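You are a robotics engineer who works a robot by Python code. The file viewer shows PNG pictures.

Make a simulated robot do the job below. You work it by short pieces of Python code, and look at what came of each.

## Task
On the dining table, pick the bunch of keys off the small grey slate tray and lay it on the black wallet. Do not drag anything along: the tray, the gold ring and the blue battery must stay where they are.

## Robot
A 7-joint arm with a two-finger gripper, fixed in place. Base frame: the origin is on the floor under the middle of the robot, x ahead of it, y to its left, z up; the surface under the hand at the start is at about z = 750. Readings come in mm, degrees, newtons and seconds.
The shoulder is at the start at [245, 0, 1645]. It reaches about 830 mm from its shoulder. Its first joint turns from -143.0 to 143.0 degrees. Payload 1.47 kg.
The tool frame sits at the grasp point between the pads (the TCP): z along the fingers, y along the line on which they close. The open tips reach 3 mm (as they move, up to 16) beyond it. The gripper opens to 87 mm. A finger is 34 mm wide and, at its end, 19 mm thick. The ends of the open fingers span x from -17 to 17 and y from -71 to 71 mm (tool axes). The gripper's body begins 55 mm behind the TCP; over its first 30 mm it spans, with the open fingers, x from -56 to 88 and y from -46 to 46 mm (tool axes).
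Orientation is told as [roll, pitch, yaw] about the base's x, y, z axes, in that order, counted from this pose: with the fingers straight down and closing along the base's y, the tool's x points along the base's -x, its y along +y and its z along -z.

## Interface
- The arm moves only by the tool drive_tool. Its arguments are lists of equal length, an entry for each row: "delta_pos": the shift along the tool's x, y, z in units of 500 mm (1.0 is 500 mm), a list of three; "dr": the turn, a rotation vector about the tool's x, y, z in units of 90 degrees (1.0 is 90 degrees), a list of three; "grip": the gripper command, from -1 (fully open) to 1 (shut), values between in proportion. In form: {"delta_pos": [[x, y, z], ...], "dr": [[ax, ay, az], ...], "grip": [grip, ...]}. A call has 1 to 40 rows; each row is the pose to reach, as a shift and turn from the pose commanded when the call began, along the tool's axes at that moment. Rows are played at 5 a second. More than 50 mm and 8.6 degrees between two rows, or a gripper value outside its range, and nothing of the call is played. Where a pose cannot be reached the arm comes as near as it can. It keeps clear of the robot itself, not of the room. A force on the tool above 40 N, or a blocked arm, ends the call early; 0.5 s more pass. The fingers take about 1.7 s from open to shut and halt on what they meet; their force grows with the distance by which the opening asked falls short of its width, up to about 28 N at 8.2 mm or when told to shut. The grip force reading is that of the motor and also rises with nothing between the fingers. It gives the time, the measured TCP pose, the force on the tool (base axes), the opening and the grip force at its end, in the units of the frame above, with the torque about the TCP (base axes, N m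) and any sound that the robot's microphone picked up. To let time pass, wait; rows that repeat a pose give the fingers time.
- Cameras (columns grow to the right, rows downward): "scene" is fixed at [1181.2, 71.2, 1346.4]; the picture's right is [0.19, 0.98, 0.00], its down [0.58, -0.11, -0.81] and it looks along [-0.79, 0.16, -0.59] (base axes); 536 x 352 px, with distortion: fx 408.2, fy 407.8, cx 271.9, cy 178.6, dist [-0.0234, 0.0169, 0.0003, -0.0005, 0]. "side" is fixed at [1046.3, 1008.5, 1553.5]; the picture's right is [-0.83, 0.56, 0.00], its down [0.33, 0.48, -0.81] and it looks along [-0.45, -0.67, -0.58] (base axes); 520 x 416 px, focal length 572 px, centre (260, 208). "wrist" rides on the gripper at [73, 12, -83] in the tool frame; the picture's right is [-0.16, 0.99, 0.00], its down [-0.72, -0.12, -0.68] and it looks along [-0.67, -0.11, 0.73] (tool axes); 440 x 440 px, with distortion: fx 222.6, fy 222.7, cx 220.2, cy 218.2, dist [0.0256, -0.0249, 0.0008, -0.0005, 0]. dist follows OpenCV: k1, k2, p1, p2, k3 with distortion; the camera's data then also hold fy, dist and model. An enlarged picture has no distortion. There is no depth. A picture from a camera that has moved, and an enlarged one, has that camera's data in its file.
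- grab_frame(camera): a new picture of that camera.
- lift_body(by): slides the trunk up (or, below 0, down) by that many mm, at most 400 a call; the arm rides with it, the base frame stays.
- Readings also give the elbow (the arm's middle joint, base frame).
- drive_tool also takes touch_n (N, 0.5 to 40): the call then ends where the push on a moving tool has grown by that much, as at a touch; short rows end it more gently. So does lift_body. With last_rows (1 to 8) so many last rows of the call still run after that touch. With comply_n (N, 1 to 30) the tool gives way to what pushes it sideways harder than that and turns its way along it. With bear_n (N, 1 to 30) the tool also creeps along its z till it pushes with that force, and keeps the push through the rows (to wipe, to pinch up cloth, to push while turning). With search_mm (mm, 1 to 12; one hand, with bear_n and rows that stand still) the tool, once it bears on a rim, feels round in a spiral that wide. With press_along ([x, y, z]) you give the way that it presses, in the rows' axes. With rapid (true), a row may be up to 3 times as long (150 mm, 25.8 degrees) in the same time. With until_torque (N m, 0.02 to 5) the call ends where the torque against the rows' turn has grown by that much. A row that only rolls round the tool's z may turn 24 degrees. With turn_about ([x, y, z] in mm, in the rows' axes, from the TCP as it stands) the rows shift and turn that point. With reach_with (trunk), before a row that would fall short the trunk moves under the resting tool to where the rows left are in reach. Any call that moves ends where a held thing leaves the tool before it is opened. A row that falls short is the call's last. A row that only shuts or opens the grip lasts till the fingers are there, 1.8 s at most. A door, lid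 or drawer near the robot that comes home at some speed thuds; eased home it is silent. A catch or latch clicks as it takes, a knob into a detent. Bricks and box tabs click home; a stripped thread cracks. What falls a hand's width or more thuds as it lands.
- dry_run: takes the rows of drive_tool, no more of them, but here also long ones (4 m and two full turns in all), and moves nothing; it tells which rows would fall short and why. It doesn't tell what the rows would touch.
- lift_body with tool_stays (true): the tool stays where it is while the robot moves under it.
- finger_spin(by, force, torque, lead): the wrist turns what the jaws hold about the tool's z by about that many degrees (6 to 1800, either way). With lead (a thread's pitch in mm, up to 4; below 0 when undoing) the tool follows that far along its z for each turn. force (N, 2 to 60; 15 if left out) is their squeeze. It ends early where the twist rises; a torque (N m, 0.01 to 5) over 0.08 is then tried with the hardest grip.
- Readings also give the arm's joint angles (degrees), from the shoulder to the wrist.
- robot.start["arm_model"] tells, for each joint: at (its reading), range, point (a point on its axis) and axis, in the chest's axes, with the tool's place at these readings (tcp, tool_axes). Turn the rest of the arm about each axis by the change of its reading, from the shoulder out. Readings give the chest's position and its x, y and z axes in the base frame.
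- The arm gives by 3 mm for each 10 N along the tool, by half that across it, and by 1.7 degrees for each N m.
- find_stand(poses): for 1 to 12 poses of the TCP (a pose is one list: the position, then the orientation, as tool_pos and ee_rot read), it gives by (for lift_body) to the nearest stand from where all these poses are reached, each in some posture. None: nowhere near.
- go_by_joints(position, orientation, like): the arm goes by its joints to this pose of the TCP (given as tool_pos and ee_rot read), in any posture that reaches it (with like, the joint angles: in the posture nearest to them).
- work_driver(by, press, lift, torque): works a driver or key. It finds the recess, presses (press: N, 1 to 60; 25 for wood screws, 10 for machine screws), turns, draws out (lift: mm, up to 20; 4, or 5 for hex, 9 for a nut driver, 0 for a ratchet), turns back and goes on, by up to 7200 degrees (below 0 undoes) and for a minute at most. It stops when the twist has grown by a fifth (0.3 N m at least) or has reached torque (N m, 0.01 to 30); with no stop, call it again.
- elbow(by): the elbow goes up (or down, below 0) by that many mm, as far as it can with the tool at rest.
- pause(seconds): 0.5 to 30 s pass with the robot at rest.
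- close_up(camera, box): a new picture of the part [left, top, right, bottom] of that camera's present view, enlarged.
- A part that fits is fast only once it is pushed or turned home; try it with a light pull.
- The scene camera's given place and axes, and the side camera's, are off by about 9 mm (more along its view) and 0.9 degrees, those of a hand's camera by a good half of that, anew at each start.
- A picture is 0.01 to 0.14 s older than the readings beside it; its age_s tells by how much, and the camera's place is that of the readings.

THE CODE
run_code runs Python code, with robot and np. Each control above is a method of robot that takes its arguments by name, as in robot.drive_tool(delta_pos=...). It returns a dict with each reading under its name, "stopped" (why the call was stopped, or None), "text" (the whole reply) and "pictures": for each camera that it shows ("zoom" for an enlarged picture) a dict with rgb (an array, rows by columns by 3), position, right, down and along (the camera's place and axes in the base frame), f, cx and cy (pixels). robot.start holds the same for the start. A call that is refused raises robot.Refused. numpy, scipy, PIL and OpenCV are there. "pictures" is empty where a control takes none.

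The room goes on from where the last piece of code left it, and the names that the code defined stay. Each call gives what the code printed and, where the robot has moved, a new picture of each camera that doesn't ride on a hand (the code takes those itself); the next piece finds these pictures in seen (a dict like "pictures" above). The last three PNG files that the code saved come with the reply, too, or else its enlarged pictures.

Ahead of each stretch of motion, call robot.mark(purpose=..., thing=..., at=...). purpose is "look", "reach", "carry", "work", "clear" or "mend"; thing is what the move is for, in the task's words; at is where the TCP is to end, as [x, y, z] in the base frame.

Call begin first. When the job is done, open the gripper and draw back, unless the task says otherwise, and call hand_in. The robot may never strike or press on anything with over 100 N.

Request:
begin()

```text
The code runs in /workdir/runs/start0.
time: 0.0
tool_pos: [353.4, 58.4, 990.7]
ee_rot: [0.0, 0.0, -0.1]
contact_force: [0.1, 0.4, -0.6]
ft_torque: [-0.01, 0.01, 0.02]
width: 86.8
gripper_force: 0.1
joint angles: [-9.0, -10.8, -19.0, 29.5, -31.8, -26.8, -8.0]
elbow: [200.7, 81.4, 1257.6]
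trunk travel left (down, up): [-935.0, 305.0]
chest position: [0.8, -0.5, 1560.7]
chest axes: [[1.0, 0.0002, 0.0], [-0.0002, 1.0, 0.0], [0.0, 0.0, 1.0]]
at 0 s; pictures: scene, side
```

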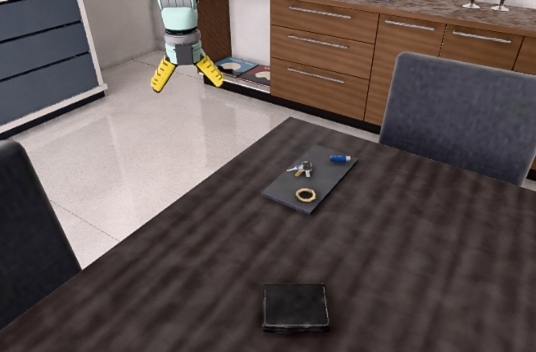

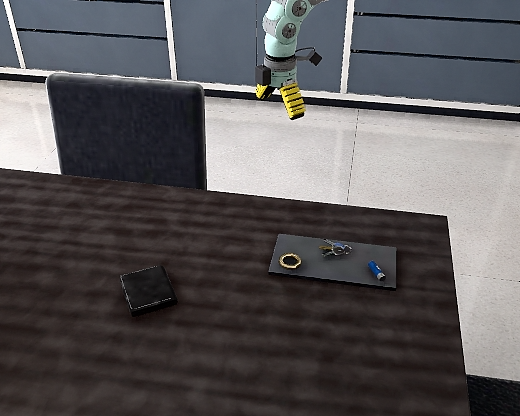

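```python
from PIL import Image
print({k:(v if k not in('pictures',) else list(v)) for k,v in robot.start.items()})
def save(p,n): Image.fromarray(p['rgb']).save(n)
a=robot.close_up(camera='scene',box=[270,140,340,200]);A=a['pictures']['zoom']
b=robot.close_up(camera='side',box=[300,220,370,276]);B=b['pictures']['zoom']
w=robot.grab_frame(camera='wrist');W=w['pictures']['wrist']
save(A,'a.png');save(B,'b.png');save(W,'w.png')
for p in(A,B,W):print({k:(v if k!='rgb' else v.shape) for k,v in p.items()})
```

```text
{'stopped': None, 'text': 'time: 0.0\ntool_pos: [353.4, 58.4, 990.7]\nee_rot: [0.0, 0.0, -0.1]\ncontact_force: [0.1, 0.4, -0.6]\nft_torque: [-0.01, 0.01, 0.02]\nwidth: 86.8\ngripper_force: 0.1\njoint angles: [-9.0, -10.8, -19.0, 29.5, -31.8, -26.8, -8.0]\nelbow: [200.7, 81.4, 1257.6]\ntrunk travel left (down, up): [-935.0, 305.0]\nchest position: [0.8, -0.5, 1560.7]\nchest axes: [[1.0, 0.0002, 0.0], [-0.0002, 1.0, 0.0], [0.0, 0.0, 1.0]]', 'time': 0.0, 'tool_pos': [353.4, 58.4, 990.7], 'ee_rot': [0.0, 0.0, -0.1], 'contact_force': [0.1, 0.4, -0.6], 'ft_torque': [-0.01, 0.01, 0.02], 'width': 86.8, 'gripper_force': 0.1, 'joint angles': [-9.0, -10.8, -19.0, 29.5, -31.8, -26.8, -8.0], 'elbow': [200.7, 81.4, 1257.6], 'trunk travel left (down, up)': [-935.0, 305.0], 'chest position': [0.8, -0.5, 1560.7], 'chest axes': [[1.0, 0.0002, 0.0], [-0.0002, 1.0, 0.0], [0.0, 0.0, 1.0]], 'pictures': ['scene', 'wrist', 'side'], 'arm_model': {'at': [-9.0, -10.83, -19.04, 29.47, -31.82, -26.85, -8.01], 'range': [[-141.0, 141.0], [-24.0, 37.0], [-36.0, 36.0], [-17.0, 37.0], [-164.0, 164.0], [-39.0, 39.0], [-172.0, 172.0]], 'point': [[245.0, 0.0, 85.0], [219.2, -4.1, -89.8], [168.3, 3.4, -166.9], [201.9, 79.5, -301.4], [247.8, 73.0, -309.1], [353.3, 58.2, -386.7], [353.3, 58.2, -446.7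]], 'axis': [[0.0, 0.0, -1.0], [0.4692, -2.9631, 0.0], [-1.6663, -0.2639, 1.0742], [-0.816, -3.3174, -2.0806], [0.9768, -0.1373, -0.1642], [-0.4176, -2.9708, -0.0004], [0.0, 0.0001, -1.0]], 'slides': [False, False, False, False, False, False, False], 'tcp': [353.3, 58.2, -569.1], 'tool_axes': [[-1.0, -0.0002, 0.0], [-0.0002, 1.0, 0.0001], [0.0, 0.0001, -1.0]]}}
{'position': array([1181.2,   71.2, 1346.4]), 'right': array([0.1921, 0.9814, 0.    ]), 'down': array([ 0.5791, -0.1134, -0.8073]), 'along': array([-0.7923,  0.1551, -0.5901]), 'f': 2384.4, 'cx': 74.4, 'cy': 225.9, 'age_s': 0.084, 'rgb': (351, 536, 3)}
{'position': array([1046.3, 1008.5, 1553.5]), 'right': array([-0.8288,  0.5595,  0.    ]), 'down': array([ 0.3264,  0.4836, -0.8122]), 'along': array([-0.4544, -0.6732, -0.5834]), 'f': 4245.2, 'cx': -297.1, 'cy': -89.1, 'age_s': 0.094, 'rgb': (416, 520, 3)}
{'position': array([ 281.7,   70.6, 1074.3]), 'right': array([ 1.580e-01,  9.874e-01, -5.000e-04]), 'down': array([ 0.7235, -0.1155,  0.6805]), 'along': array([ 0.6719, -0.1078, -0.7327]), 'f': 222.6, 'cx': 220.2, 'cy': 218.2, 'fy': 222.7, 'dist': array([ 0.0256, -0.0249,  0.0008, -0.0005,  0.    ]), 'model': 'radial', 'age_s': 0.037, 'rgb': (440, 440, 3)}
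at 0 s; pictures: a.png, b.png, w.png
```

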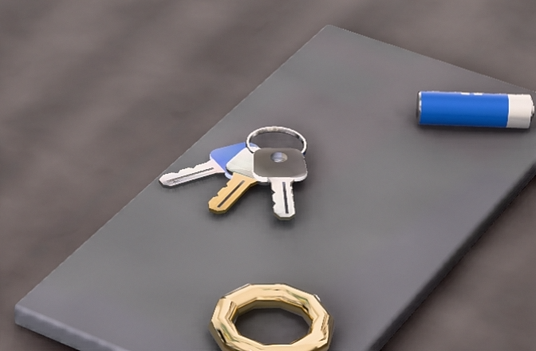

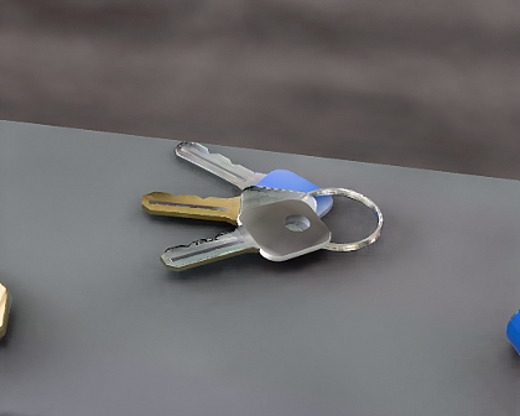

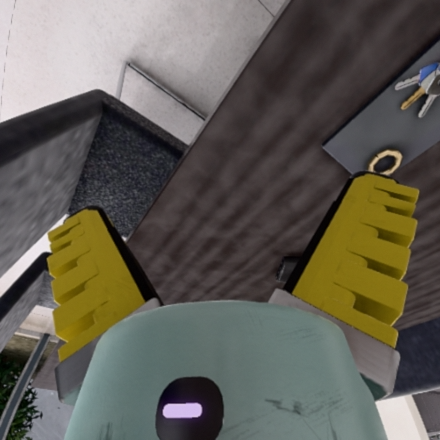

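```python
def cu(cam,box,n):
    p=robot.close_up(camera=cam,box=box)['pictures']['zoom'];
    im=Image.fromarray(p['rgb']);im=im.resize((im.width*2,im.height*2),Image.LANCZOS);im.save(n);return p
T1=cu('scene',[250,132,380,218],'a.png')
T2=cu('side',[260,205,405,321],'b.png')
T3=cu('wrist',[310,35,440,185],'c.png')
for p in(T1,T2,T3):print({k:(v if k!='rgb' else v.shape) for k,v in p.items()})
```

```text
{'position': array([1181.2,   71.2, 1346.4]), 'right': array([0.1921, 0.9814, 0.    ]), 'down': array([ 0.5791, -0.1134, -0.8073]), 'along': array([-0.7923,  0.1551, -0.5901]), 'f': 1660.9, 'cx': 91.9, 'cy': 190.1, 'age_s': 0.084, 'rgb': (351, 536, 3)}
{'position': array([1046.3, 1008.5, 1553.5]), 'right': array([-0.8288,  0.5595,  0.    ]), 'down': array([ 0.3264,  0.4836, -0.8122]), 'along': array([-0.4544, -0.6732, -0.5834]), 'f': 2049.4, 'cx': 0.0, 'cy': 10.8, 'age_s': 0.094, 'rgb': (416, 520, 3)}
{'position': array([ 281.7,   70.6, 1074.3]), 'right': array([ 1.580e-01,  9.874e-01, -5.000e-04]), 'down': array([ 0.7235, -0.1155,  0.6805]), 'along': array([ 0.6719, -0.1078, -0.7327]), 'f': 623.4, 'cx': -224.7, 'cy': 532.5, 'age_s': 0.037, 'rgb': (440, 440, 3)}
at 0 s; pictures: a.png, b.png, c.png
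```

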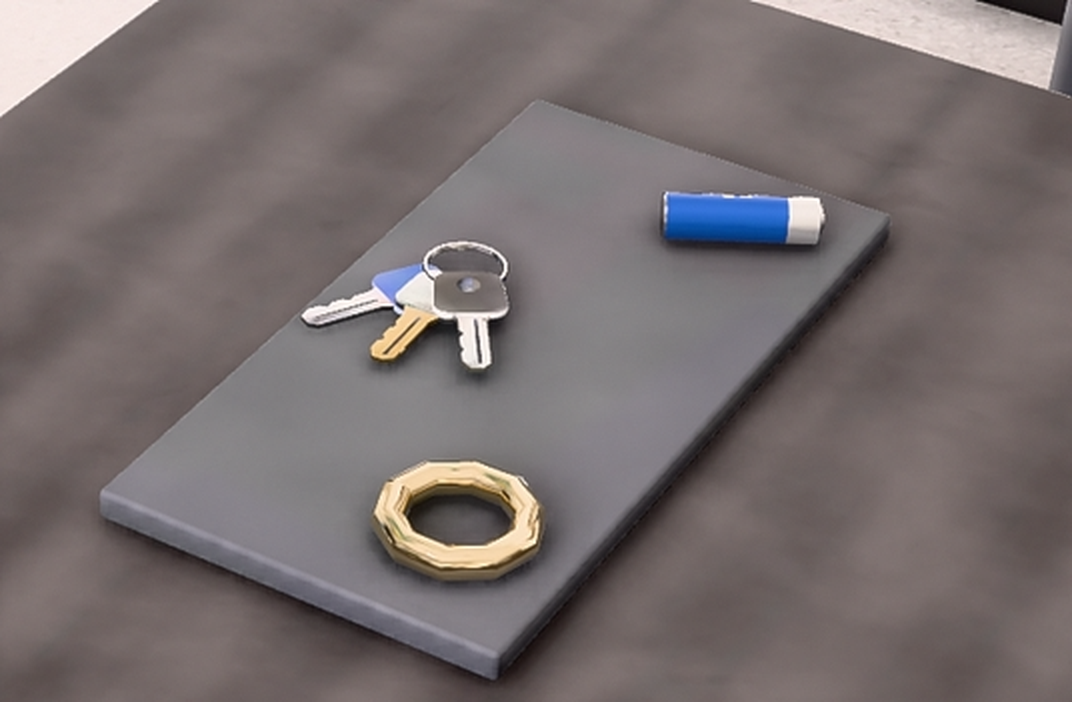

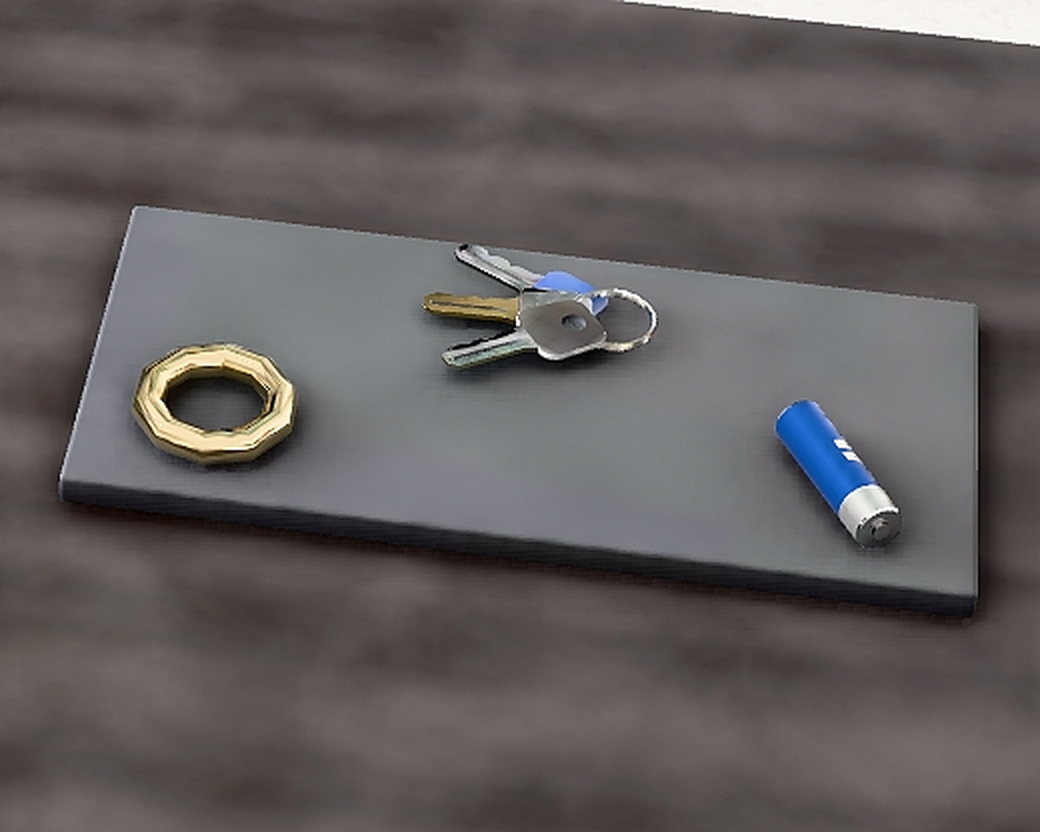

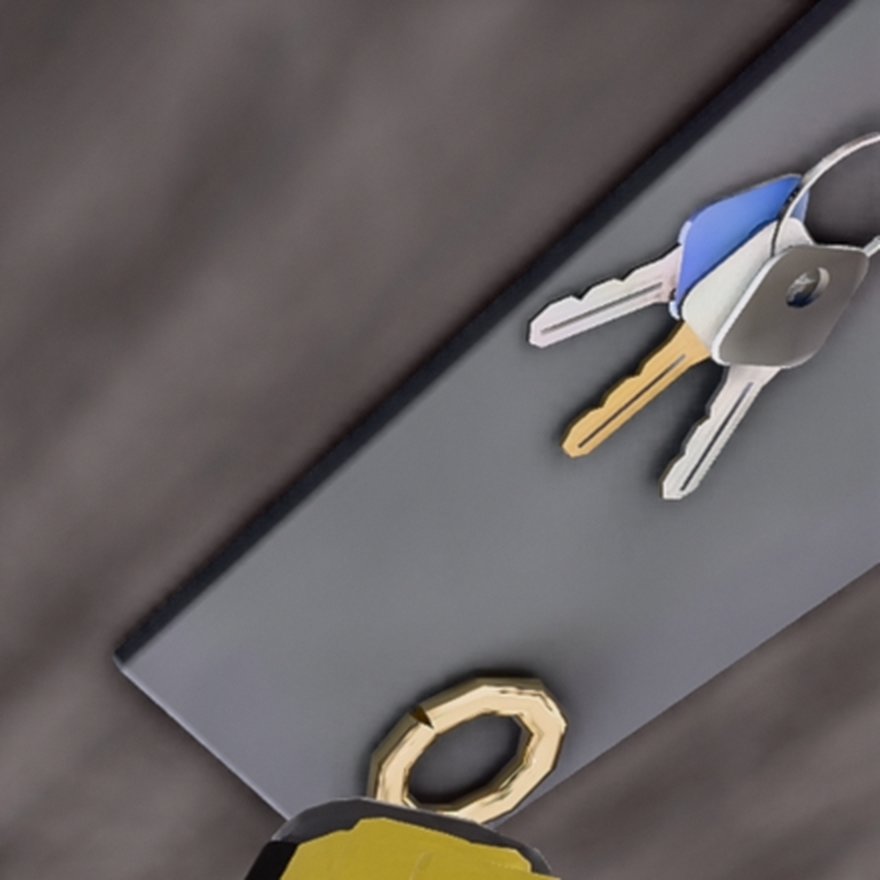

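```python
W1=cu('scene',[245,272,350,342],'a.png')
W2=cu('side',[105,254,195,326],'b.png')
```

```text
at 0 s; pictures: a.png, b.png
```

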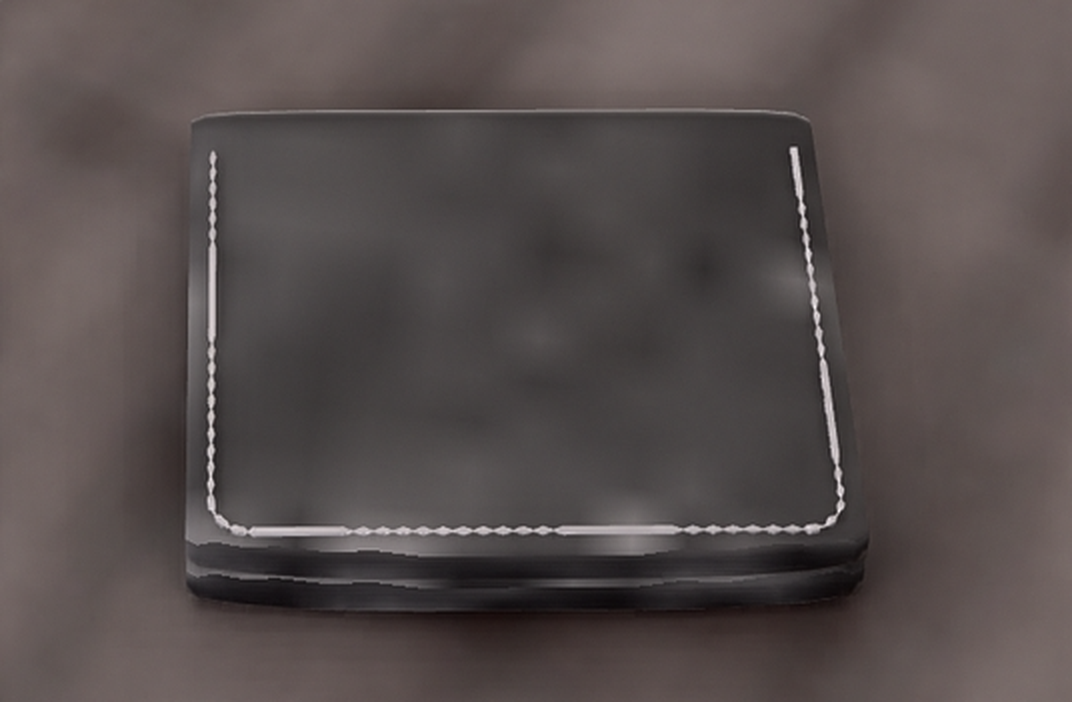

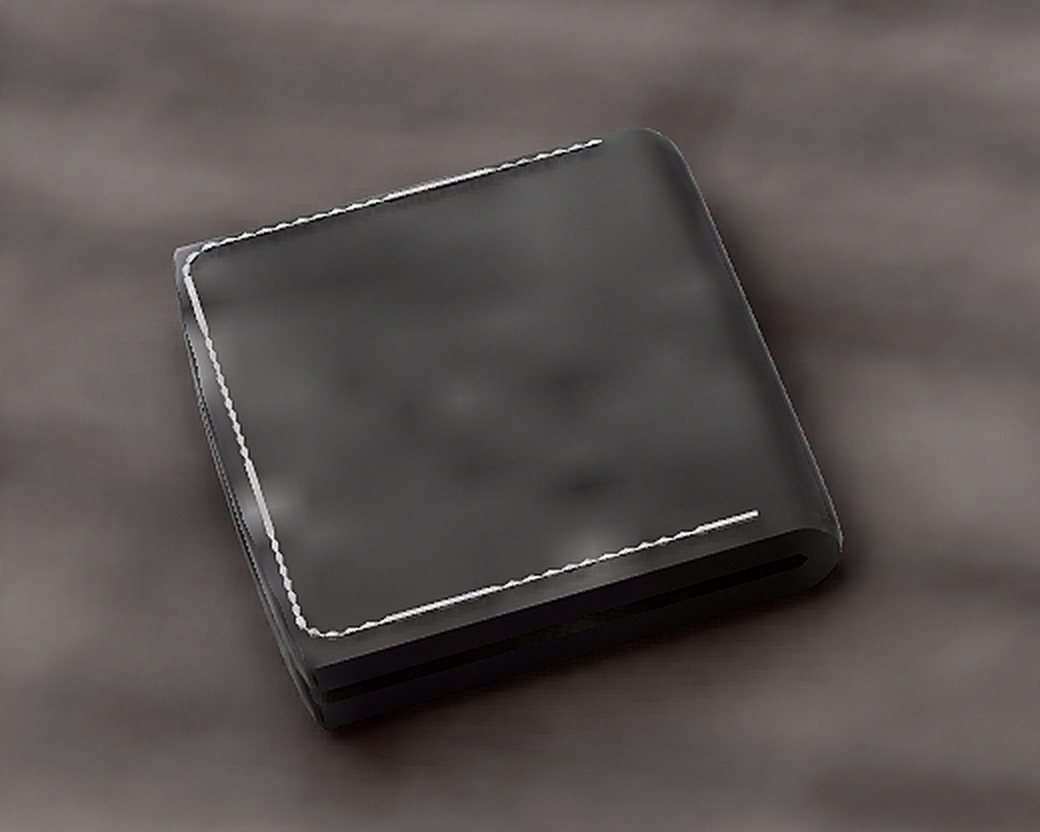

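```python
G1=cu('scene',[125,20,250,102],'a.png')
G2=cu('side',[230,40,340,128],'b.png')
```

```text
at 0 s; pictures: a.png, b.png
```

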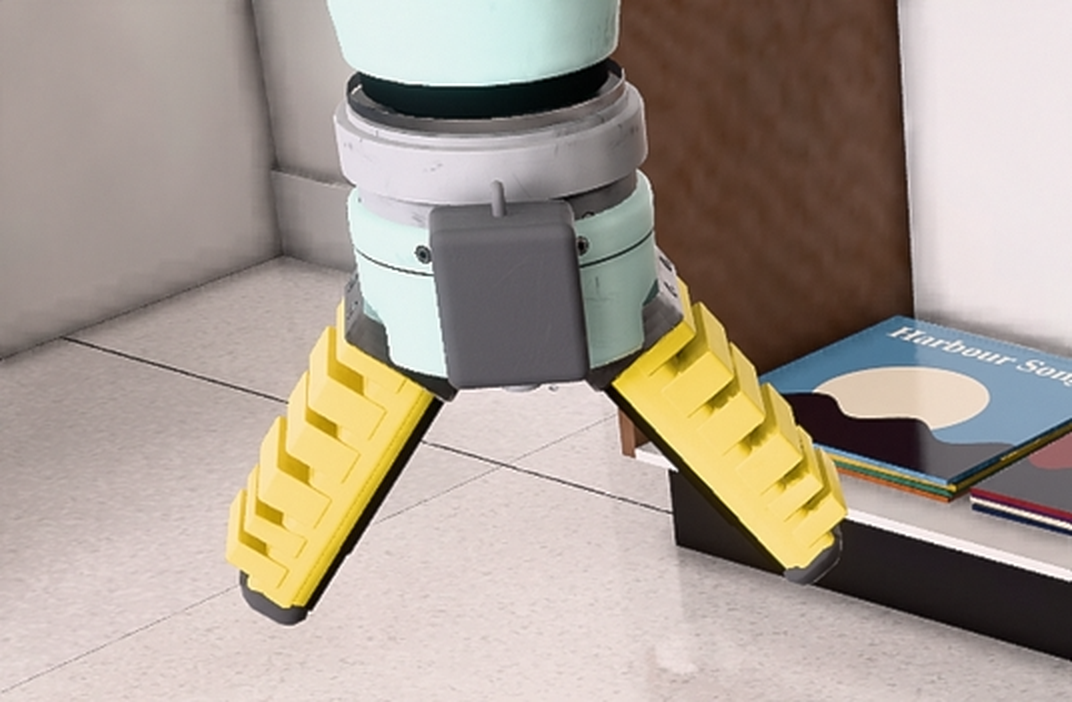

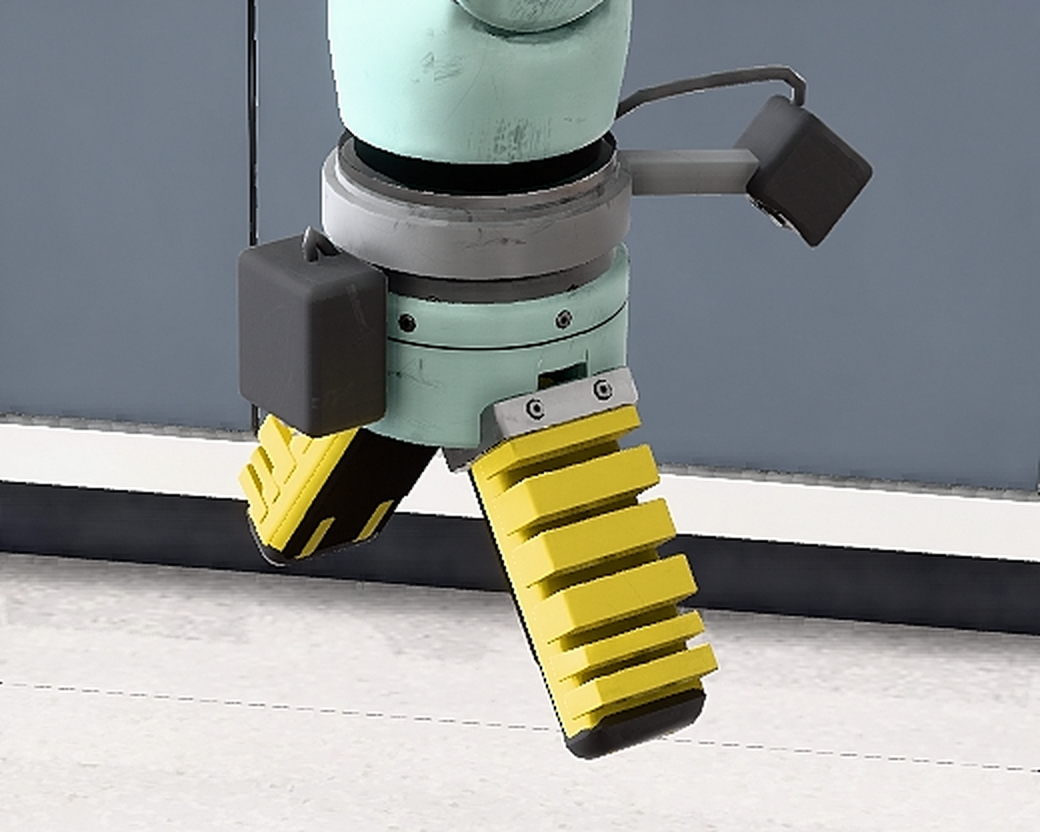

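```python
def ray(p,u,v,s=2):
    u=(u+.5)/s-.5;v=(v+.5)/s-.5
    d=p['along']+p['right']*(u-p['cx'])/p['f']+p['down']*(v-p['cy'])/p['f']
    return np.array(p['position'],float),d/np.linalg.norm(d)
def tri(*rs):
    A=np.zeros((3,3));b=np.zeros(3)
    for o,d in rs:
        M=np.eye(3)-np.outer(d,d);A+=M;b+=M@o
    x=np.linalg.solve(A,b)
    return x.round(1),[round(float(np.linalg.norm(np.cross(x-o,d))),1) for o,d in rs]
def onz(r,z):
    o,d=r;return (o+d*(z-o[2])/d[2]).round(1)
pts={'c1':[(T1,101,493),(T2,135,207),(T3,116,660)],
'c2':[(T1,498,657),(T2,61,480)],
'c3':[(T1,889,214),(T2,977,598)],
'c4':[(T1,538,99),(T2,977,304)],
'tipblue':[(T1,304,317),(T2,459,249),(T3,531,335)],
'tipgold':[(T1,378,357),(T2,424,302),(T3,568,452)],
'tipsilver':[(T1,478,368),(T2,444,356),(T3,671,495)],
'hole':[(T1,469,285),(T2,574,322),(T3,808,287)],
'gring':[(T1,459,515),(T2,216,399),(T3,468,755)],
'w1':[(W1,213,152),(W2,601,142)],
'w2':[(W1,794,148),(W2,757,513)],
'w3':[(W1,220,522),(W2,194,254)],
'w4':[(W1,833,521),(W2,312,632)],
}
for k,v in pts.items():
    rs=[ray(*a) for a in v]
    print(k,tri(*rs),[onz(r,760) for r in rs])
print(tri(ray(G1,290,618),ray(G2,310,553)),tri(ray(G1,800,580),ray(G2,635,735)))
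```

```text
c1 (array([446.9, 193.8, 760.4]), [3.6, 3.5, 1.8]) [array([442.7, 191.5, 760. ]), array([448.8, 198.4, 760. ]), array([449.1, 194.8, 760. ])]
c2 (array([535.1, 284.7, 757.7]), [3.0, 3.0]) [array([533.5, 283.9, 760. ]), array([540. , 289.4, 760. ])]
c3 (array([349.3, 466.5, 756.4]), [3.6, 3.6]) [array([348.3, 464.9, 760. ]), array([356.9, 471.6, 760. ])]
c4 (array([258.6, 375. , 757.1]), [2.7, 2.7]) [array([258.3, 373.8, 760. ]), array([265. , 379.6, 760. ])]
tipblue (array([380.3, 269.8, 765.3]), [5.2, 4.7, 3.0]) [array([368.4, 267.8, 760. ]), array([378.2, 271.2, 760. ]), array([385.1, 275. , 760. ])]
tipgold (array([406.8, 285.9, 767.1]), [4.7, 4.3, 2.7]) [array([393.2, 285.1, 760. ]), array([403.2, 285.2, 760. ]), array([412.6, 292.6, 760. ])]
tipsilver (array([420.1, 312. , 769.5]), [3.7, 3.5, 2.3]) [array([404.5, 313.3, 760. ]), array([414.1, 308.2, 760. ]), array([427. , 320.9, 760. ])]
hole (array([378.6, 321.2, 769.9]), [4.4, 4.0, 2.8]) [array([361.3, 322. , 760. ]), array([371.7, 317.8, 760. ]), array([384.7, 331.1, 760. ])]
gring (array([485.6, 288.7, 768.2]), [3.7, 3.5, 2.0]) [array([472.1, 289.4, 760. ]), array([482. , 285.9, 760. ]), array([493.4, 295.9, 760. ])]
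w1 (array([722.7, 149.8, 766.3]), [2.6, 2.6]) [array([714.4, 150.3, 760. ]), array([722.7, 145.2, 760. ])]
w2 (array([742.3, 250.7, 767.4]), [2.5, 2.5]) [array([733.6, 252.8, 760. ]), array([742. , 245.6, 760. ])]
w3 (array([795.4, 137.5, 766.4]), [1.9, 1.9]) [array([789. , 137.9, 760. ]), array([795.3, 132. , 760. ])]
w4 (array([815.5, 235. , 767.4]), [2.3, 2.3]) [array([808.2, 236.8, 760. ]), array([815.6, 229.3, 760. ])]
(array([351.2,  -9.2, 985.5]), [2.2, 2.2]) (array([346.3, 116.6, 984.9]), [0.3, 0.3])
at 0 s; pictures: none, as the robot has not moved
```

```python
from scipy.spatial.transform import Rotation as Rot
for poses in ([[378,314,772,0,0,-44]],[[378,314,850,0,0,-44]],[[760,200,785,0,0,-44]],[[760,200,785,0,0,-11]],
  [[378,314,772,0,0,-44],[378,314,860,0,0,-44],[570,260,860,0,0,-44],[760,200,785,0,0,-44],[760,200,880,0,0,-44]],
  [[378,314,772,0,0,-44],[378,314,860,0,0,-44],[570,260,860,0,0,-30],[760,200,785,0,0,-11],[760,200,880,0,0,-11]],
  [[353,58,990,0,0,0],[378,314,772,0,0,-44],[378,314,860,0,0,-44],[570,260,860,0,0,-30],[760,200,785,0,0,-11],[760,200,880,0,0,-11]]):
    print(robot.find_stand(poses=poses)['text'])
```

```text
by: -300.0
by: -300.0
by: None
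by: None
by: None
by: None
by: None
at 0 s; pictures: scene, side
```

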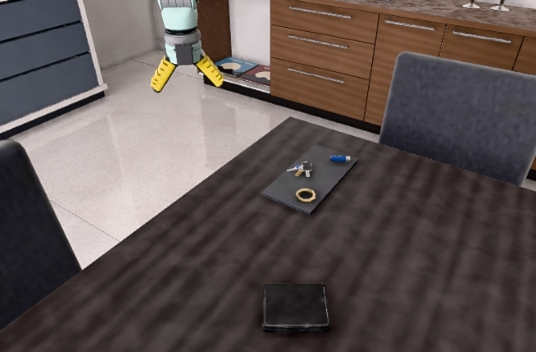

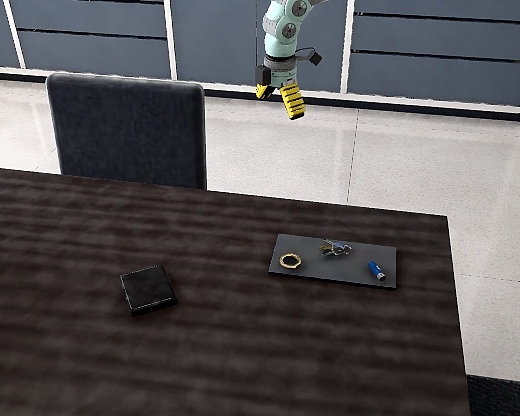

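```python
R0=np.diag([-1.,1,-1])
def RR(rpy): return Rot.from_euler('xyz',rpy,degrees=True).as_matrix()@R0
def rpy_of(R): return Rot.from_matrix(R@R0.T).as_euler('xyz',degrees=True)
cur_p=np.array(robot.start['tool_pos']);cur_R=RR(robot.start['ee_rot'])
def rows(poses,p0=None,Rr=None):
    p0=cur_p if p0 is None else p0;Rr=cur_R if Rr is None else Rr
    dp=[(Rr.T@(np.array(p)-p0)/500).tolist() for p,R in poses]
    dr=[(Rot.from_matrix(Rr.T@R).as_rotvec(degrees=True)/90).tolist() for p,R in poses]
    return dp,dr
for P in ([378,314,850,0,0,-44],[760,200,785,0,0,-44]):
    dp,dr=rows([(P[:3],RR(P[3:]))])
    print(robot.dry_run(delta_pos=dp,dr=dr,grip=[-1])['text'])
for x,y in ((740,200),(720,200),(700,200),(680,200),(650,200)):
    print(x,y,robot.find_stand(poses=[[x,y,785,0,0,-20]])['text'])
for pit in (-5,-10,-15,-20,-30,-45):
    print(pit,robot.find_stand(poses=[[760,200,785,0,pit,20]])['text'])
```

```text
would fall short: row 1 (row 1: the arm is stretched; short by 88.0 mm and 13.0 degrees; the last pose is in reach with the trunk moved by -150.0 mm; with reach_with the robot looks for a place from which the rows are in reach)
would fall short: row 1 (row 1: the arm is stretched; short by 287.0 mm and 26.0 degrees; no clear posture reaches the last pose from here; with reach_with the robot looks for a place from which the rows are in reach)
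740 200 by: None
720 200 by: None
700 200 by: -600.0
680 200 by: -500.0
650 200 by: -500.0
-5 by: None
-10 by: None
-15 by: -600.0
-20 by: -600.0
-30 by: -500.0
-45 by: -500.0
at 0 s; pictures: scene, side
```

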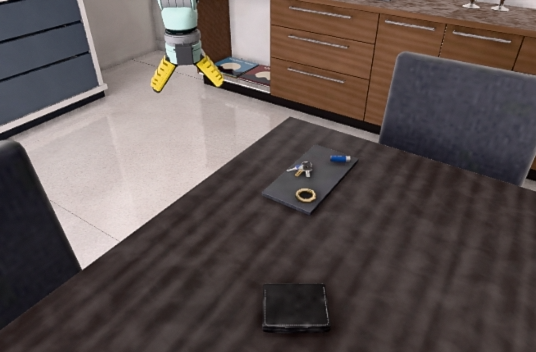

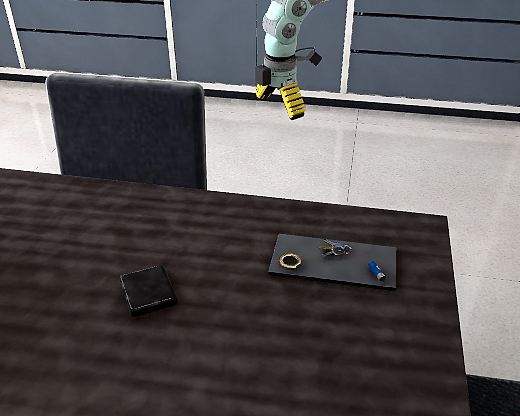

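```python
from scipy.optimize import least_squares
am=robot.start['arm_model'];q0=np.array(am['at']);rng=np.array(am['range']);PT=np.array(am['point']);AX=np.array(am['axis'])
chest0=np.array(robot.start['chest position'])
def fk(q,dz=0):
    R=np.eye(3);t=np.zeros(3);P=[]
    for i in range(7):
        P.append(R@PT[i]+t)
        Ri=Rot.from_rotvec(AX[i]*(q[i]-q0[i]),degrees=True).as_matrix()
        t=R@(PT[i]-Ri@PT[i])+t;R=R@Ri
    c=chest0+[0,0,dz]
    return R@np.array(am['tcp'])+t+c,R@np.array(am['tool_axes']).T,np.array(P)+c
def ik(p,Rt,dz,qs,w=0.01):
    def f(q):
        pp,R,_=fk(q,dz)
        return np.r_[pp-p,3*Rot.from_matrix(R@Rt.T).as_rotvec(degrees=True),w*(q-qs)*np.linalg.norm(AX,axis=1)]
    s=least_squares(f,np.clip(qs,rng[:,0]+.01,rng[:,1]-.01),bounds=(rng[:,0],rng[:,1]))
    return s.x,np.linalg.norm(s.fun[:6])
np.set_printoptions(suppress=True,precision=1,linewidth=160)
for nm,P in (('key0',[378,314,772,0,0,-44]),('key-20',[378,314,772,0,-20,-44]),('key+20',[378,314,772,0,20,-44]),('key136',[378,314,772,0,-20,136]),('w0',[700,200,785,0,0,-20]),('w15',[760,200,785,0,-15,20]),('w20',[760,200,785,0,-20,20]),('w30',[760,200,785,0,-30,20]),('w45',[760,200,785,0,-45,20])):
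    for dz in (-200,-300,-400,-500,-600):
        q,e=ik(np.array(P[:3]),RR(P[3:]),dz,q0)
        print(nm,dz,round(e,1),q,fk(q,dz)[2][3])
```

```text
key0 -200 61.8 [-52.6   5.6  -7.   11.8 -13.6 -18.2 106.4] [ 295.3  134.9 1110. ]
key0 -300 12.9 [-55.2   9.9  -6.9  11.8 -12.  -25.1 108.7] [ 307.8  163.  1050.8]
key0 -400 0.0 [-46.    8.3 -23.2  19.7 -43.4 -35.6  98.5] [276.5 171.6 963.3]
key0 -500 8.5 [-41.   10.7 -36.   20.1 -67.5 -39.   95.1] [266.4 180.6 922.1]
key0 -600 57.4 [-59.3  13.8 -36.   26.2 -86.5 -39.   82.9] [211.7 183.  849.4]
key-20 -200 80.4 [-63.4   6.1  -7.1  11.4 -30.3 -20.  123.4] [ 270.7  145.3 1114.1]
key-20 -300 33.9 [-65.9  10.1  -7.4  11.3 -29.4 -26.6 122.8] [ 275.   173.1 1052.7]
key-20 -400 4.4 [-66.8  14.5  -7.8  11.4 -28.3 -33.1 120.1] [ 279.5  194.  1001.4]
key-20 -500 0.0 [-41.2  15.5 -30.5  11.3 -57.1 -39.  118.2] [287.8 188.4 950.6]
key-20 -600 53.9 [-60.1  13.8 -36.   22.2 -96.5 -39.   88.3] [208.8 182.4 848.8]
key+20 -200 57.9 [-38.4   4.6  -7.7  11.9   5.2 -17.8  84. ] [ 318.4  114.9 1102.1]
key+20 -300 6.3 [-41.1   8.9  -6.8  11.9   8.1 -24.5  89.2] [ 341.1  138.6 1040.8]
key+20 -400 0.0 [-31.3   5.1 -29.7  21.9 -38.5 -35.9  83. ] [289.3 158.3 956.5]
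key+20 -500 22.1 [-23.2  10.4 -36.   18.1 -42.2 -39.   94.4] [320.2 165.3 919.5]
key+20 -600 70.7 [-58.3  13.1 -36.   29.9 -75.4 -39.   79.8] [214.2 182.7 842.7]
key136 -200 57.9 [-38.5   4.6  -7.7  11.9   5.2 -17.8 -96. ] [ 318.4  114.9 1102.1]
key136 -300 6.3 [-41.1   8.9  -6.8  11.9   8.  -24.5 -90.8] [ 341.1  138.6 1040.8]
key136 -400 0.0 [-39.3   6.  -19.2  23.7 -18.  -37.9 -91.5] [295.4 151.  933.5]
key136 -500 22.2 [-23.1  10.4 -36.   18.1 -42.2 -39.  -85.6] [320.2 165.3 919.5]
key136 -600 70.7 [ -58.3   13.1  -36.    29.9  -75.4  -39.  -100.2] [214.1 182.7 842.7]
w0 -200 158.6 [-10.6   8.4  -6.9  11.9 -10.4 -16.4  39. ] [ 394.6   70.4 1135.4]
w0 -300 115.1 [-12.2  11.8  -6.8  11.9  -9.7 -20.5  40.9] [ 413.6   78.5 1070.7]
w0 -400 88.6 [-13.   15.8  -6.7  11.9  -8.3 -25.3  42. ] [ 428.3   84.4 1015.4]
w0 -500 78.7 [-13.1  19.9  -6.7  11.9  -6.5 -29.8  42.6] [434.7  86.2 964.8]
w0 -600 84.1 [-12.6  24.   -6.7  11.9  -4.3 -33.3  43.1] [431.6  83.6 913.9]
w15 -200 181.9 [ -7.8   8.4  -6.9  11.9  -8.7 -12.9  -5.2] [ 398.2   63.  1135.7]
w15 -300 134.3 [ -9.5  11.5  -6.7  11.9  -8.8 -15.9  -2.6] [ 415.3   70.1 1066.8]
w15 -400 102.9 [-10.4  15.1  -6.7  11.9  -8.1 -19.8  -1. ] [ 429.9   75.6 1007.5]
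w15 -500 88.9 [-10.7  19.1  -6.7  11.9  -6.8 -23.8  -0.1] [437.7  78.  954.4]
w15 -600 91.0 [-10.4  23.   -6.7  11.9  -5.  -27.1   0.4] [436.7  76.7 901.8]
w20 -200 177.2 [ -7.6   8.2  -6.9  11.9  -8.2 -12.   -6. ] [ 396.8   62.3 1133.5]
w20 -300 127.8 [ -9.4  11.2  -6.7  11.9  -8.6 -14.9  -2.9] [ 414.    69.5 1064.1]
w20 -400 94.7 [-10.4  14.9  -6.7  11.9  -8.2 -18.7  -1.1] [ 429.1   75.4 1004.5]
w20 -500 79.4 [-10.8  18.9  -6.7  11.9  -6.9 -22.8  -0.1] [437.5  78.2 951.9]
w20 -600 80.9 [-10.5  22.9  -6.7  11.9  -5.1 -26.2   0.4] [436.8  77.  899.9]
w30 -200 169.7 [ -7.    7.7  -6.9  11.9  -6.8 -10.2  -8. ] [ 394.1   60.4 1129.1]
w30 -300 116.8 [ -9.1  10.7  -6.7  11.9  -8.1 -12.7  -3.9] [ 411.2   68.2 1058.2]
w30 -400 79.7 [-10.4  14.3  -6.7  11.9  -8.2 -16.3  -1.4] [427.   74.9 997.8]
w30 -500 61.4 [-10.9  18.4  -6.7  11.9  -7.2 -20.5  -0.2] [436.8  78.4 945.9]
w30 -600 61.1 [-10.6  22.5  -6.7  11.9  -5.5 -24.1   0.4] [437.1  77.6 895.5]
w45 -200 163.9 [ -5.7   7.   -7.   11.9  -3.   -7.4 -13.1] [ 389.6   56.9 1122.2]
w45 -300 106.0 [-8.3  9.7 -6.8 11.9 -5.8 -9.2 -7. ] [ 406.4   65.1 1048.5]
w45 -400 62.2 [-10.2  13.2  -6.7  11.9  -7.8 -12.3  -2.5] [422.9  73.3 985.6]
w45 -500 37.6 [-11.   17.4  -6.7  11.9  -7.8 -16.5  -0.3] [435.   78.5 933.9]
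w45 -600 33.4 [-10.9  21.7  -6.7  11.9  -6.3 -20.6   0.5] [437.5  78.7 886.1]
at 0 s; pictures: none, as the robot has not moved
```

```python
import time
t=time.time()
for x,y in ((750,190),(765,194)):
  for pit in (-8,-12,-15,-18):
    P=[x,y,787,0,pit,20]
    dp,dr=rows([(P[:3],RR(P[3:]))])
    print(x,pit,robot.find_stand(poses=[P])['text'],'|',robot.dry_run(delta_pos=dp,dr=dr,grip=[-1])['text'][60:])
for pit in (-12,-15,-20):
  print(pit,robot.find_stand(poses=[[380,312,775,0,pit,-44]])['text'],robot.find_stand(poses=[[380,312,775,0,pit,-44],[380,312,830,0,pit,-44],[755,192,787,0,-18,20],[745,190,830,0,-18,20]])['text'])
print(time.time()-t)
S=robot.start['pictures']
for nm,uv in (('tab corner',(447,216)),('edge',(205,190)),('edge',(0,169))): print(nm,onz(ray(S['side'],*uv,s=1),750))
print('chair',tri(ray(S['side'],200,86,s=1),ray(S['scene'],17,143,s=1)))
```

```text
750 -8 by: -500.0 | by 267.0 mm and 12.0 degrees; the last pose is in reach with the trunk moved by -500.0 mm; with reach_with the robot looks for a place from which the rows are in reach)
750 -12 by: -600.0 | by 264.0 mm and 13.0 degrees; the last pose is in reach with the trunk moved by -450.0 mm; with reach_with the robot looks for a place from which the rows are in reach)
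750 -15 by: -600.0 | by 261.0 mm and 14.0 degrees; the last pose is in reach with the trunk moved by -400.0 mm; with reach_with the robot looks for a place from which the rows are in reach)
750 -18 by: -500.0 | by 258.0 mm and 14.0 degrees; the last pose is in reach with the trunk moved by -400.0 mm; with reach_with the robot looks for a place from which the rows are in reach)
765 -8 by: None | by 279.0 mm and 13.0 degrees; no clear posture reaches the last pose from here; with reach_with the robot looks for a place from which the rows are in reach)
765 -12 by: None | by 276.0 mm and 14.0 degrees; the last pose is in reach with the trunk moved by -550.0 mm; with reach_with the robot looks for a place from which the rows are in reach)
765 -15 by: -600.0 | by 273.0 mm and 15.0 degrees; the last pose is in reach with the trunk moved by -450.0 mm; with reach_with the robot looks for a place from which the rows are in reach)
765 -18 by: -600.0 | by 270.0 mm and 15.0 degrees; the last pose is in reach with the trunk moved by -400.0 mm; with reach_with the robot looks for a place from which the rows are in reach)
-12 by: -400.0 by: None
-15 by: -400.0 by: None
-20 by: -400.0 by: None
6.386307239532471
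tab corner [ 72.2 355.5 750. ]
edge [491.9 -60.7 750. ]
edge [ 894.7 -453.6  750. ]
chair (array([ 355.1, -313.2,  902.6]), [2.0, 2.0])
at 0 s; pictures: scene, side
```

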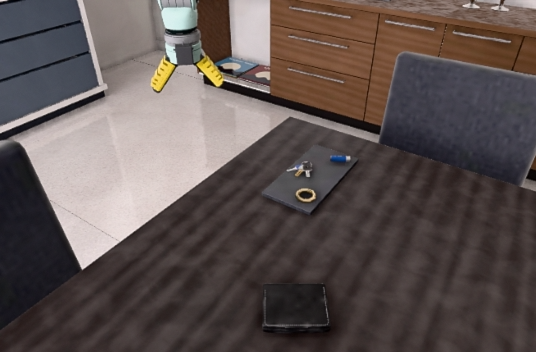

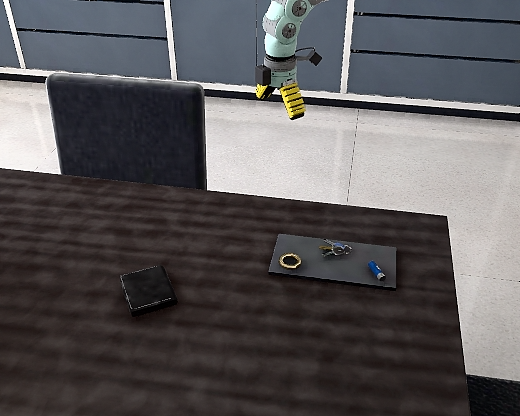

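```python
from scipy.spatial.transform import Slerp
def seg(p0,Ra,p1,Rb,n,ease=False):
    sl=Slerp([0,1],Rot.from_matrix([Ra,Rb]));out=[]
    for i in range(1,n+1):
        s=i/n
        if ease:s=.5-.5*np.cos(np.pi*s)
        out.append((np.array(p0)*(1-s)+np.array(p1)*s,sl(min(s,1)).as_matrix()))
    return out
def dry(poses):
    dp,dr=rows(poses);return robot.dry_run(delta_pos=dp,dr=dr,grip=[-1]*len(dp))['text']
Rg=RR([0,-12,-44]);Rw=RR([0,-13,15])
for d in (200,250,300,350,400,470):
    z=np.array([0,0,d])
    ps=seg(cur_p,cur_R,cur_p+z,cur_R,8)+seg(cur_p+z,cur_R,np.array([372,320,830])+z,Rg,8)+seg(np.array([372,320,830])+z,Rg,np.array([380,312,772])+z,Rg,2)
    print(d,dry(ps))
for d in (450,480,500,530,560):
    z=np.array([0,0,d])
    ps=seg(cur_p,cur_R,np.array([560,260,830])+z,Rg,12)+seg(np.array([560,260,830])+z,Rg,np.array([758,192,815])+z,Rw,8)+seg(np.array([758,192,815])+z,Rw,np.array([758,192,785])+z,Rw,3)
    print(d,dry(ps))
```

```text
200 would fall short: row 1, 2, 3, 4, 5, 6, 7, 8, 9, 10, 11, 12, 13, 14 (row 1: the arm would meet the robot's body; short by 16.0 mm and 0.0 degrees; another posture of the arm reaches the last pose; with reach_with the robot looks for a place from which the rows are in reach)
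250 would fall short: row 1, 2, 3, 4, 5, 6, 7, 8, 9, 10, 11, 12, 13, 14, 15, 16 (row 1: the arm would meet the robot's body; short by 21.0 mm and 0.0 degrees; another posture of the arm reaches the last pose; with reach_with the robot looks for a place from which the rows are in reach)
300 would fall short: row 1, 2, 3, 4, 5, 6, 7, 8, 9, 10, 11, 12, 13, 14, 15, 16, 17 (row 1: the arm would meet the robot's body; short by 29.0 mm and 0.0 degrees; another posture of the arm reaches the last pose; with reach_with the robot looks for a place from which the rows are in reach)
350 would fall short: row 1, 2, 3, 4, 5, 6, 7, 8, 9, 10, 11, 12, 13, 14, 15, 16, 17, 18 (row 1: the arm would meet the robot's body; short by 33.0 mm and 0.0 degrees; another posture of the arm reaches the last pose; with reach_with the robot looks for a place from which the rows are in reach)
400 would fall short: row 1, 2, 3, 4, 5, 6, 7, 8, 9, 10, 11, 12, 13, 14, 15, 16, 17, 18 (row 1: the arm would meet the robot's body; short by 41.0 mm and 0.0 degrees; another posture of the arm reaches the last pose; with reach_with the robot looks for a place from which the rows are in reach)
470 would fall short: row 1, 2, 3, 4, 5, 6, 7, 8, 9, 10, 11, 12, 13, 14, 15, 16, 17, 18 (row 1: the arm would meet the robot's body; short by 49.0 mm and 0.0 degrees; the last pose is in reach with the trunk moved by 50.0 mm; with reach_with the robot looks for a place from which the rows are in reach)
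450 would fall short: row 12, 13 (row 12: joint 3, 6 at its end (1 is at the shoulder); short by 35.0 mm and 4.0 degrees; another posture of the arm reaches the last pose; with reach_with the robot looks for a place from which the rows are in reach)
480 would fall short: row 11, 12, 13, 14, 15, 16 (row 11: joint 3, 6 at its end (1 is at the shoulder); short by 38.0 mm and 4.0 degrees; another posture of the arm reaches the last pose; with reach_with the robot looks for a place from which the rows are in reach)
500 would fall short: row 10, 11, 12, 13, 14, 15, 16, 17 (row 10: joint 3, 6 at its end (1 is at the shoulder); short by 22.0 mm and 2.0 degrees; another posture of the arm reaches the last pose; with reach_with the robot looks for a place from which the rows are in reach)
530 would fall short: row 9, 10, 11, 12, 13, 14, 15, 16, 17, 18, 19, 20 (row 9: joint 3, 6 at its end (1 is at the shoulder); short by 8.0 mm and 1.0 degrees; another posture of the arm reaches the last pose; with reach_with the robot looks for a place from which the rows are in reach)
560 would fall short: row 9, 10, 11, 12, 13, 14, 15, 16, 17, 18, 19, 20, 21, 22, 23 (row 9: joint 3, 6 at its end (1 is at the shoulder); short by 32.0 mm and 3.0 degrees; another posture of the arm reaches the last pose; with reach_with the robot looks for a place from which the rows are in reach)
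at 0 s; pictures: scene, side
```

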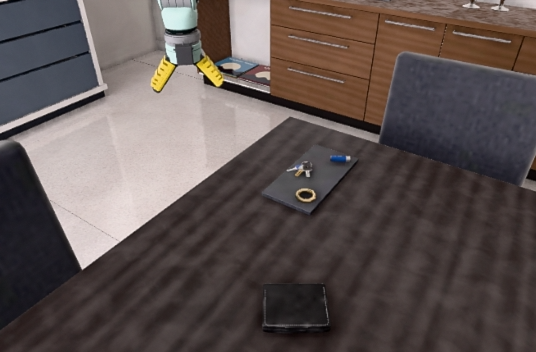

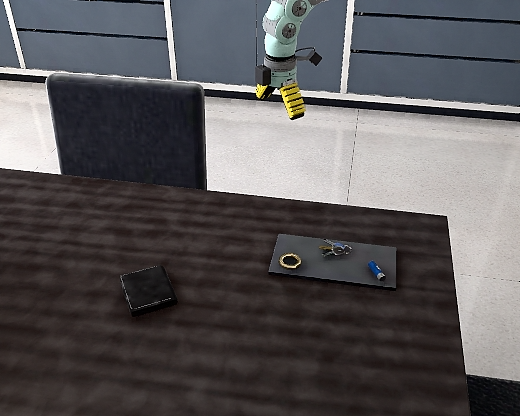

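```python
pre=np.array([372,320,830.])
for zz in (970,990,1020,1060,1100):
    print(zz,dry(seg(cur_p,cur_R,[372,320,zz],Rg,10)))
for d in (250,300,350,400):
    z=np.array([0,0,d])
    ps=seg(cur_p,cur_R,[372,320,1020],Rg,10)+seg([372,320,1020],Rg,pre+z,Rg,6)+seg(pre+z,Rg,np.array([380,312,772])+z,Rg,2)
    print(d,dry(ps))
for d,d2,mid in ((300,480,[620,240,830]),(300,480,[660,230,830]),(350,480,[690,215,830]),(350,500,[710,210,830]),(280,500,[660,230,830])):
    z=np.array([0,0,d]);z2=np.array([0,0,d2]);mid=np.array(mid)
    ps=seg(cur_p,cur_R,[372,320,1020],Rg,8)+seg([372,320,1020],Rg,pre+z,Rg,4)+seg(pre+z,Rg,mid+z,Rw,8)+seg(mid+z,Rw,mid+z2,Rw,5)+seg(mid+z2,Rw,np.array([758,192,815])+z2,Rw,5)+seg(np.array([758,192,815])+z2,Rw,np.array([758,192,785])+z2,Rw,2)
    print(d,d2,mid,dry(ps))
```

```text
970 every row is in reach
990 every row is in reach
1020 every row is in reach
1060 every row is in reach
1100 every row is in reach
250 every row is in reach
300 every row is in reach
350 every row is in reach
400 would fall short: row 16 (row 16: joint 3, 6 at its end (1 is at the shoulder); short by 11.0 mm and 0.0 degrees; another posture of the arm reaches the last pose; with reach_with the robot looks for a place from which the rows are in reach)
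300 480 [620 240 830] would fall short: row 25 (row 25: joint 3, 6 at its end (1 is at the shoulder); short by 9.0 mm and 0.0 degrees; another posture of the arm reaches the last pose; with reach_with the robot looks for a place from which the rows are in reach)
300 480 [660 230 830] every row is in reach
350 480 [690 215 830] every row is in reach
350 500 [710 210 830] every row is in reach
280 500 [660 230 830] every row is in reach
at 0 s; pictures: scene, side
```

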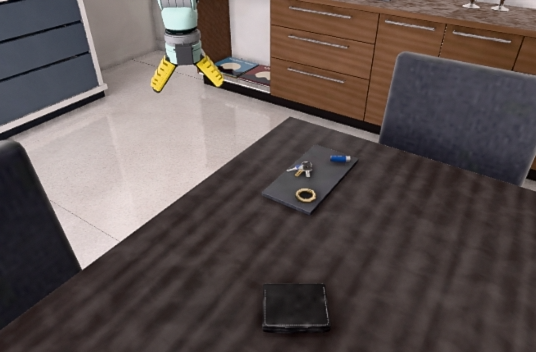

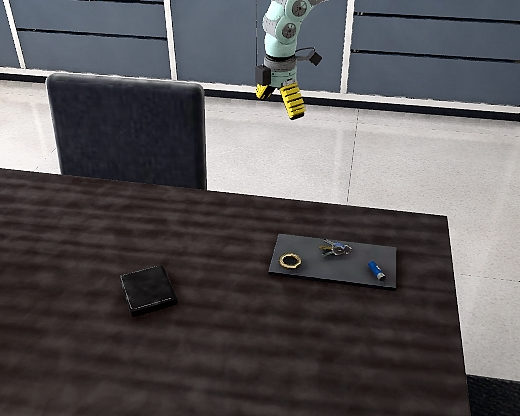

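```python
def drive(poses,grip,**kw):
    global cur_p,cur_R,last
    dp,dr=rows(poses)
    g=list(grip) if np.ndim(grip) else [float(grip)]*len(dp)
    r=robot.drive_tool(delta_pos=dp,dr=dr,grip=g,**kw);last=r
    if r['stopped'] is None: cur_p,cur_R=np.array(poses[-1][0],float),poses[-1][1]
    else: cur_p,cur_R=np.array(r['tool_pos']),RR(r['ee_rot'])
    print(r['text']);return r
robot.mark(purpose='reach',thing='bunch of keys',at=[372,320,830])
r=drive(seg(cur_p,cur_R,[372,320,990],Rg,10,ease=True),np.linspace(-.9,-.2,10))
H1=cu('wrist',[120,0,320,200],'a.png')
if r['stopped'] is None:
    r=robot.lift_body(by=-160);print(r['text']);cur_p=cur_p+[0,0,-160]
    H2=cu('wrist',[130,60,310,240],'b.png')
    W=robot.grab_frame(camera='wrist')['pictures']['wrist'];save(W,'c.png')
```

```text
time: 2.7
tool_pos: [373.0, 317.2, 990.4]
ee_rot: [0.0, -11.8, -43.8]
contact_force: [-0.4, -0.4, -0.1]
ft_torque: [0.02, -0.01, -0.01]
width: 53.3
gripper_force: 3.6
joint angles: [-37.2, 13.7, -19.1, 1.7, -43.1, -22.3, 131.3]
elbow: [322.7, 223.0, 1301.0]
joints allow a turn about the tool's z of: [50.0, -310.0]
trunk travel left (down, up): [-935.0, 305.0]
chest position: [0.7, -0.5, 1560.9]
chest axes: [[1.0, 0.0001, -0.0001], [-0.0001, 1.0, -0.0001], [0.0001, 0.0001, 1.0]]
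time: 6.1
tool_pos: [374.2, 318.7, 829.8]
ee_rot: [0.0, -11.8, -43.7]
contact_force: [0.4, 0.0, 0.7]
ft_torque: [-0.02, 0.02, 0.01]
width: 53.3
gripper_force: 3.7
joint angles: [-37.3, 13.9, -19.1, 1.5, -42.8, -22.2, 131.5]
elbow: [324.4, 226.4, 1138.7]
trunk travel left (down, up): [-775.0, 465.0]
chest position: [0.4, 1.2, 1401.3]
chest axes: [[1.0, 0.0, 0.0], [0.0, 1.0, 0.0], [0.0, 0.0, 1.0]]
at 6 s; pictures: scene, side, a.png, b.png, c.png
```

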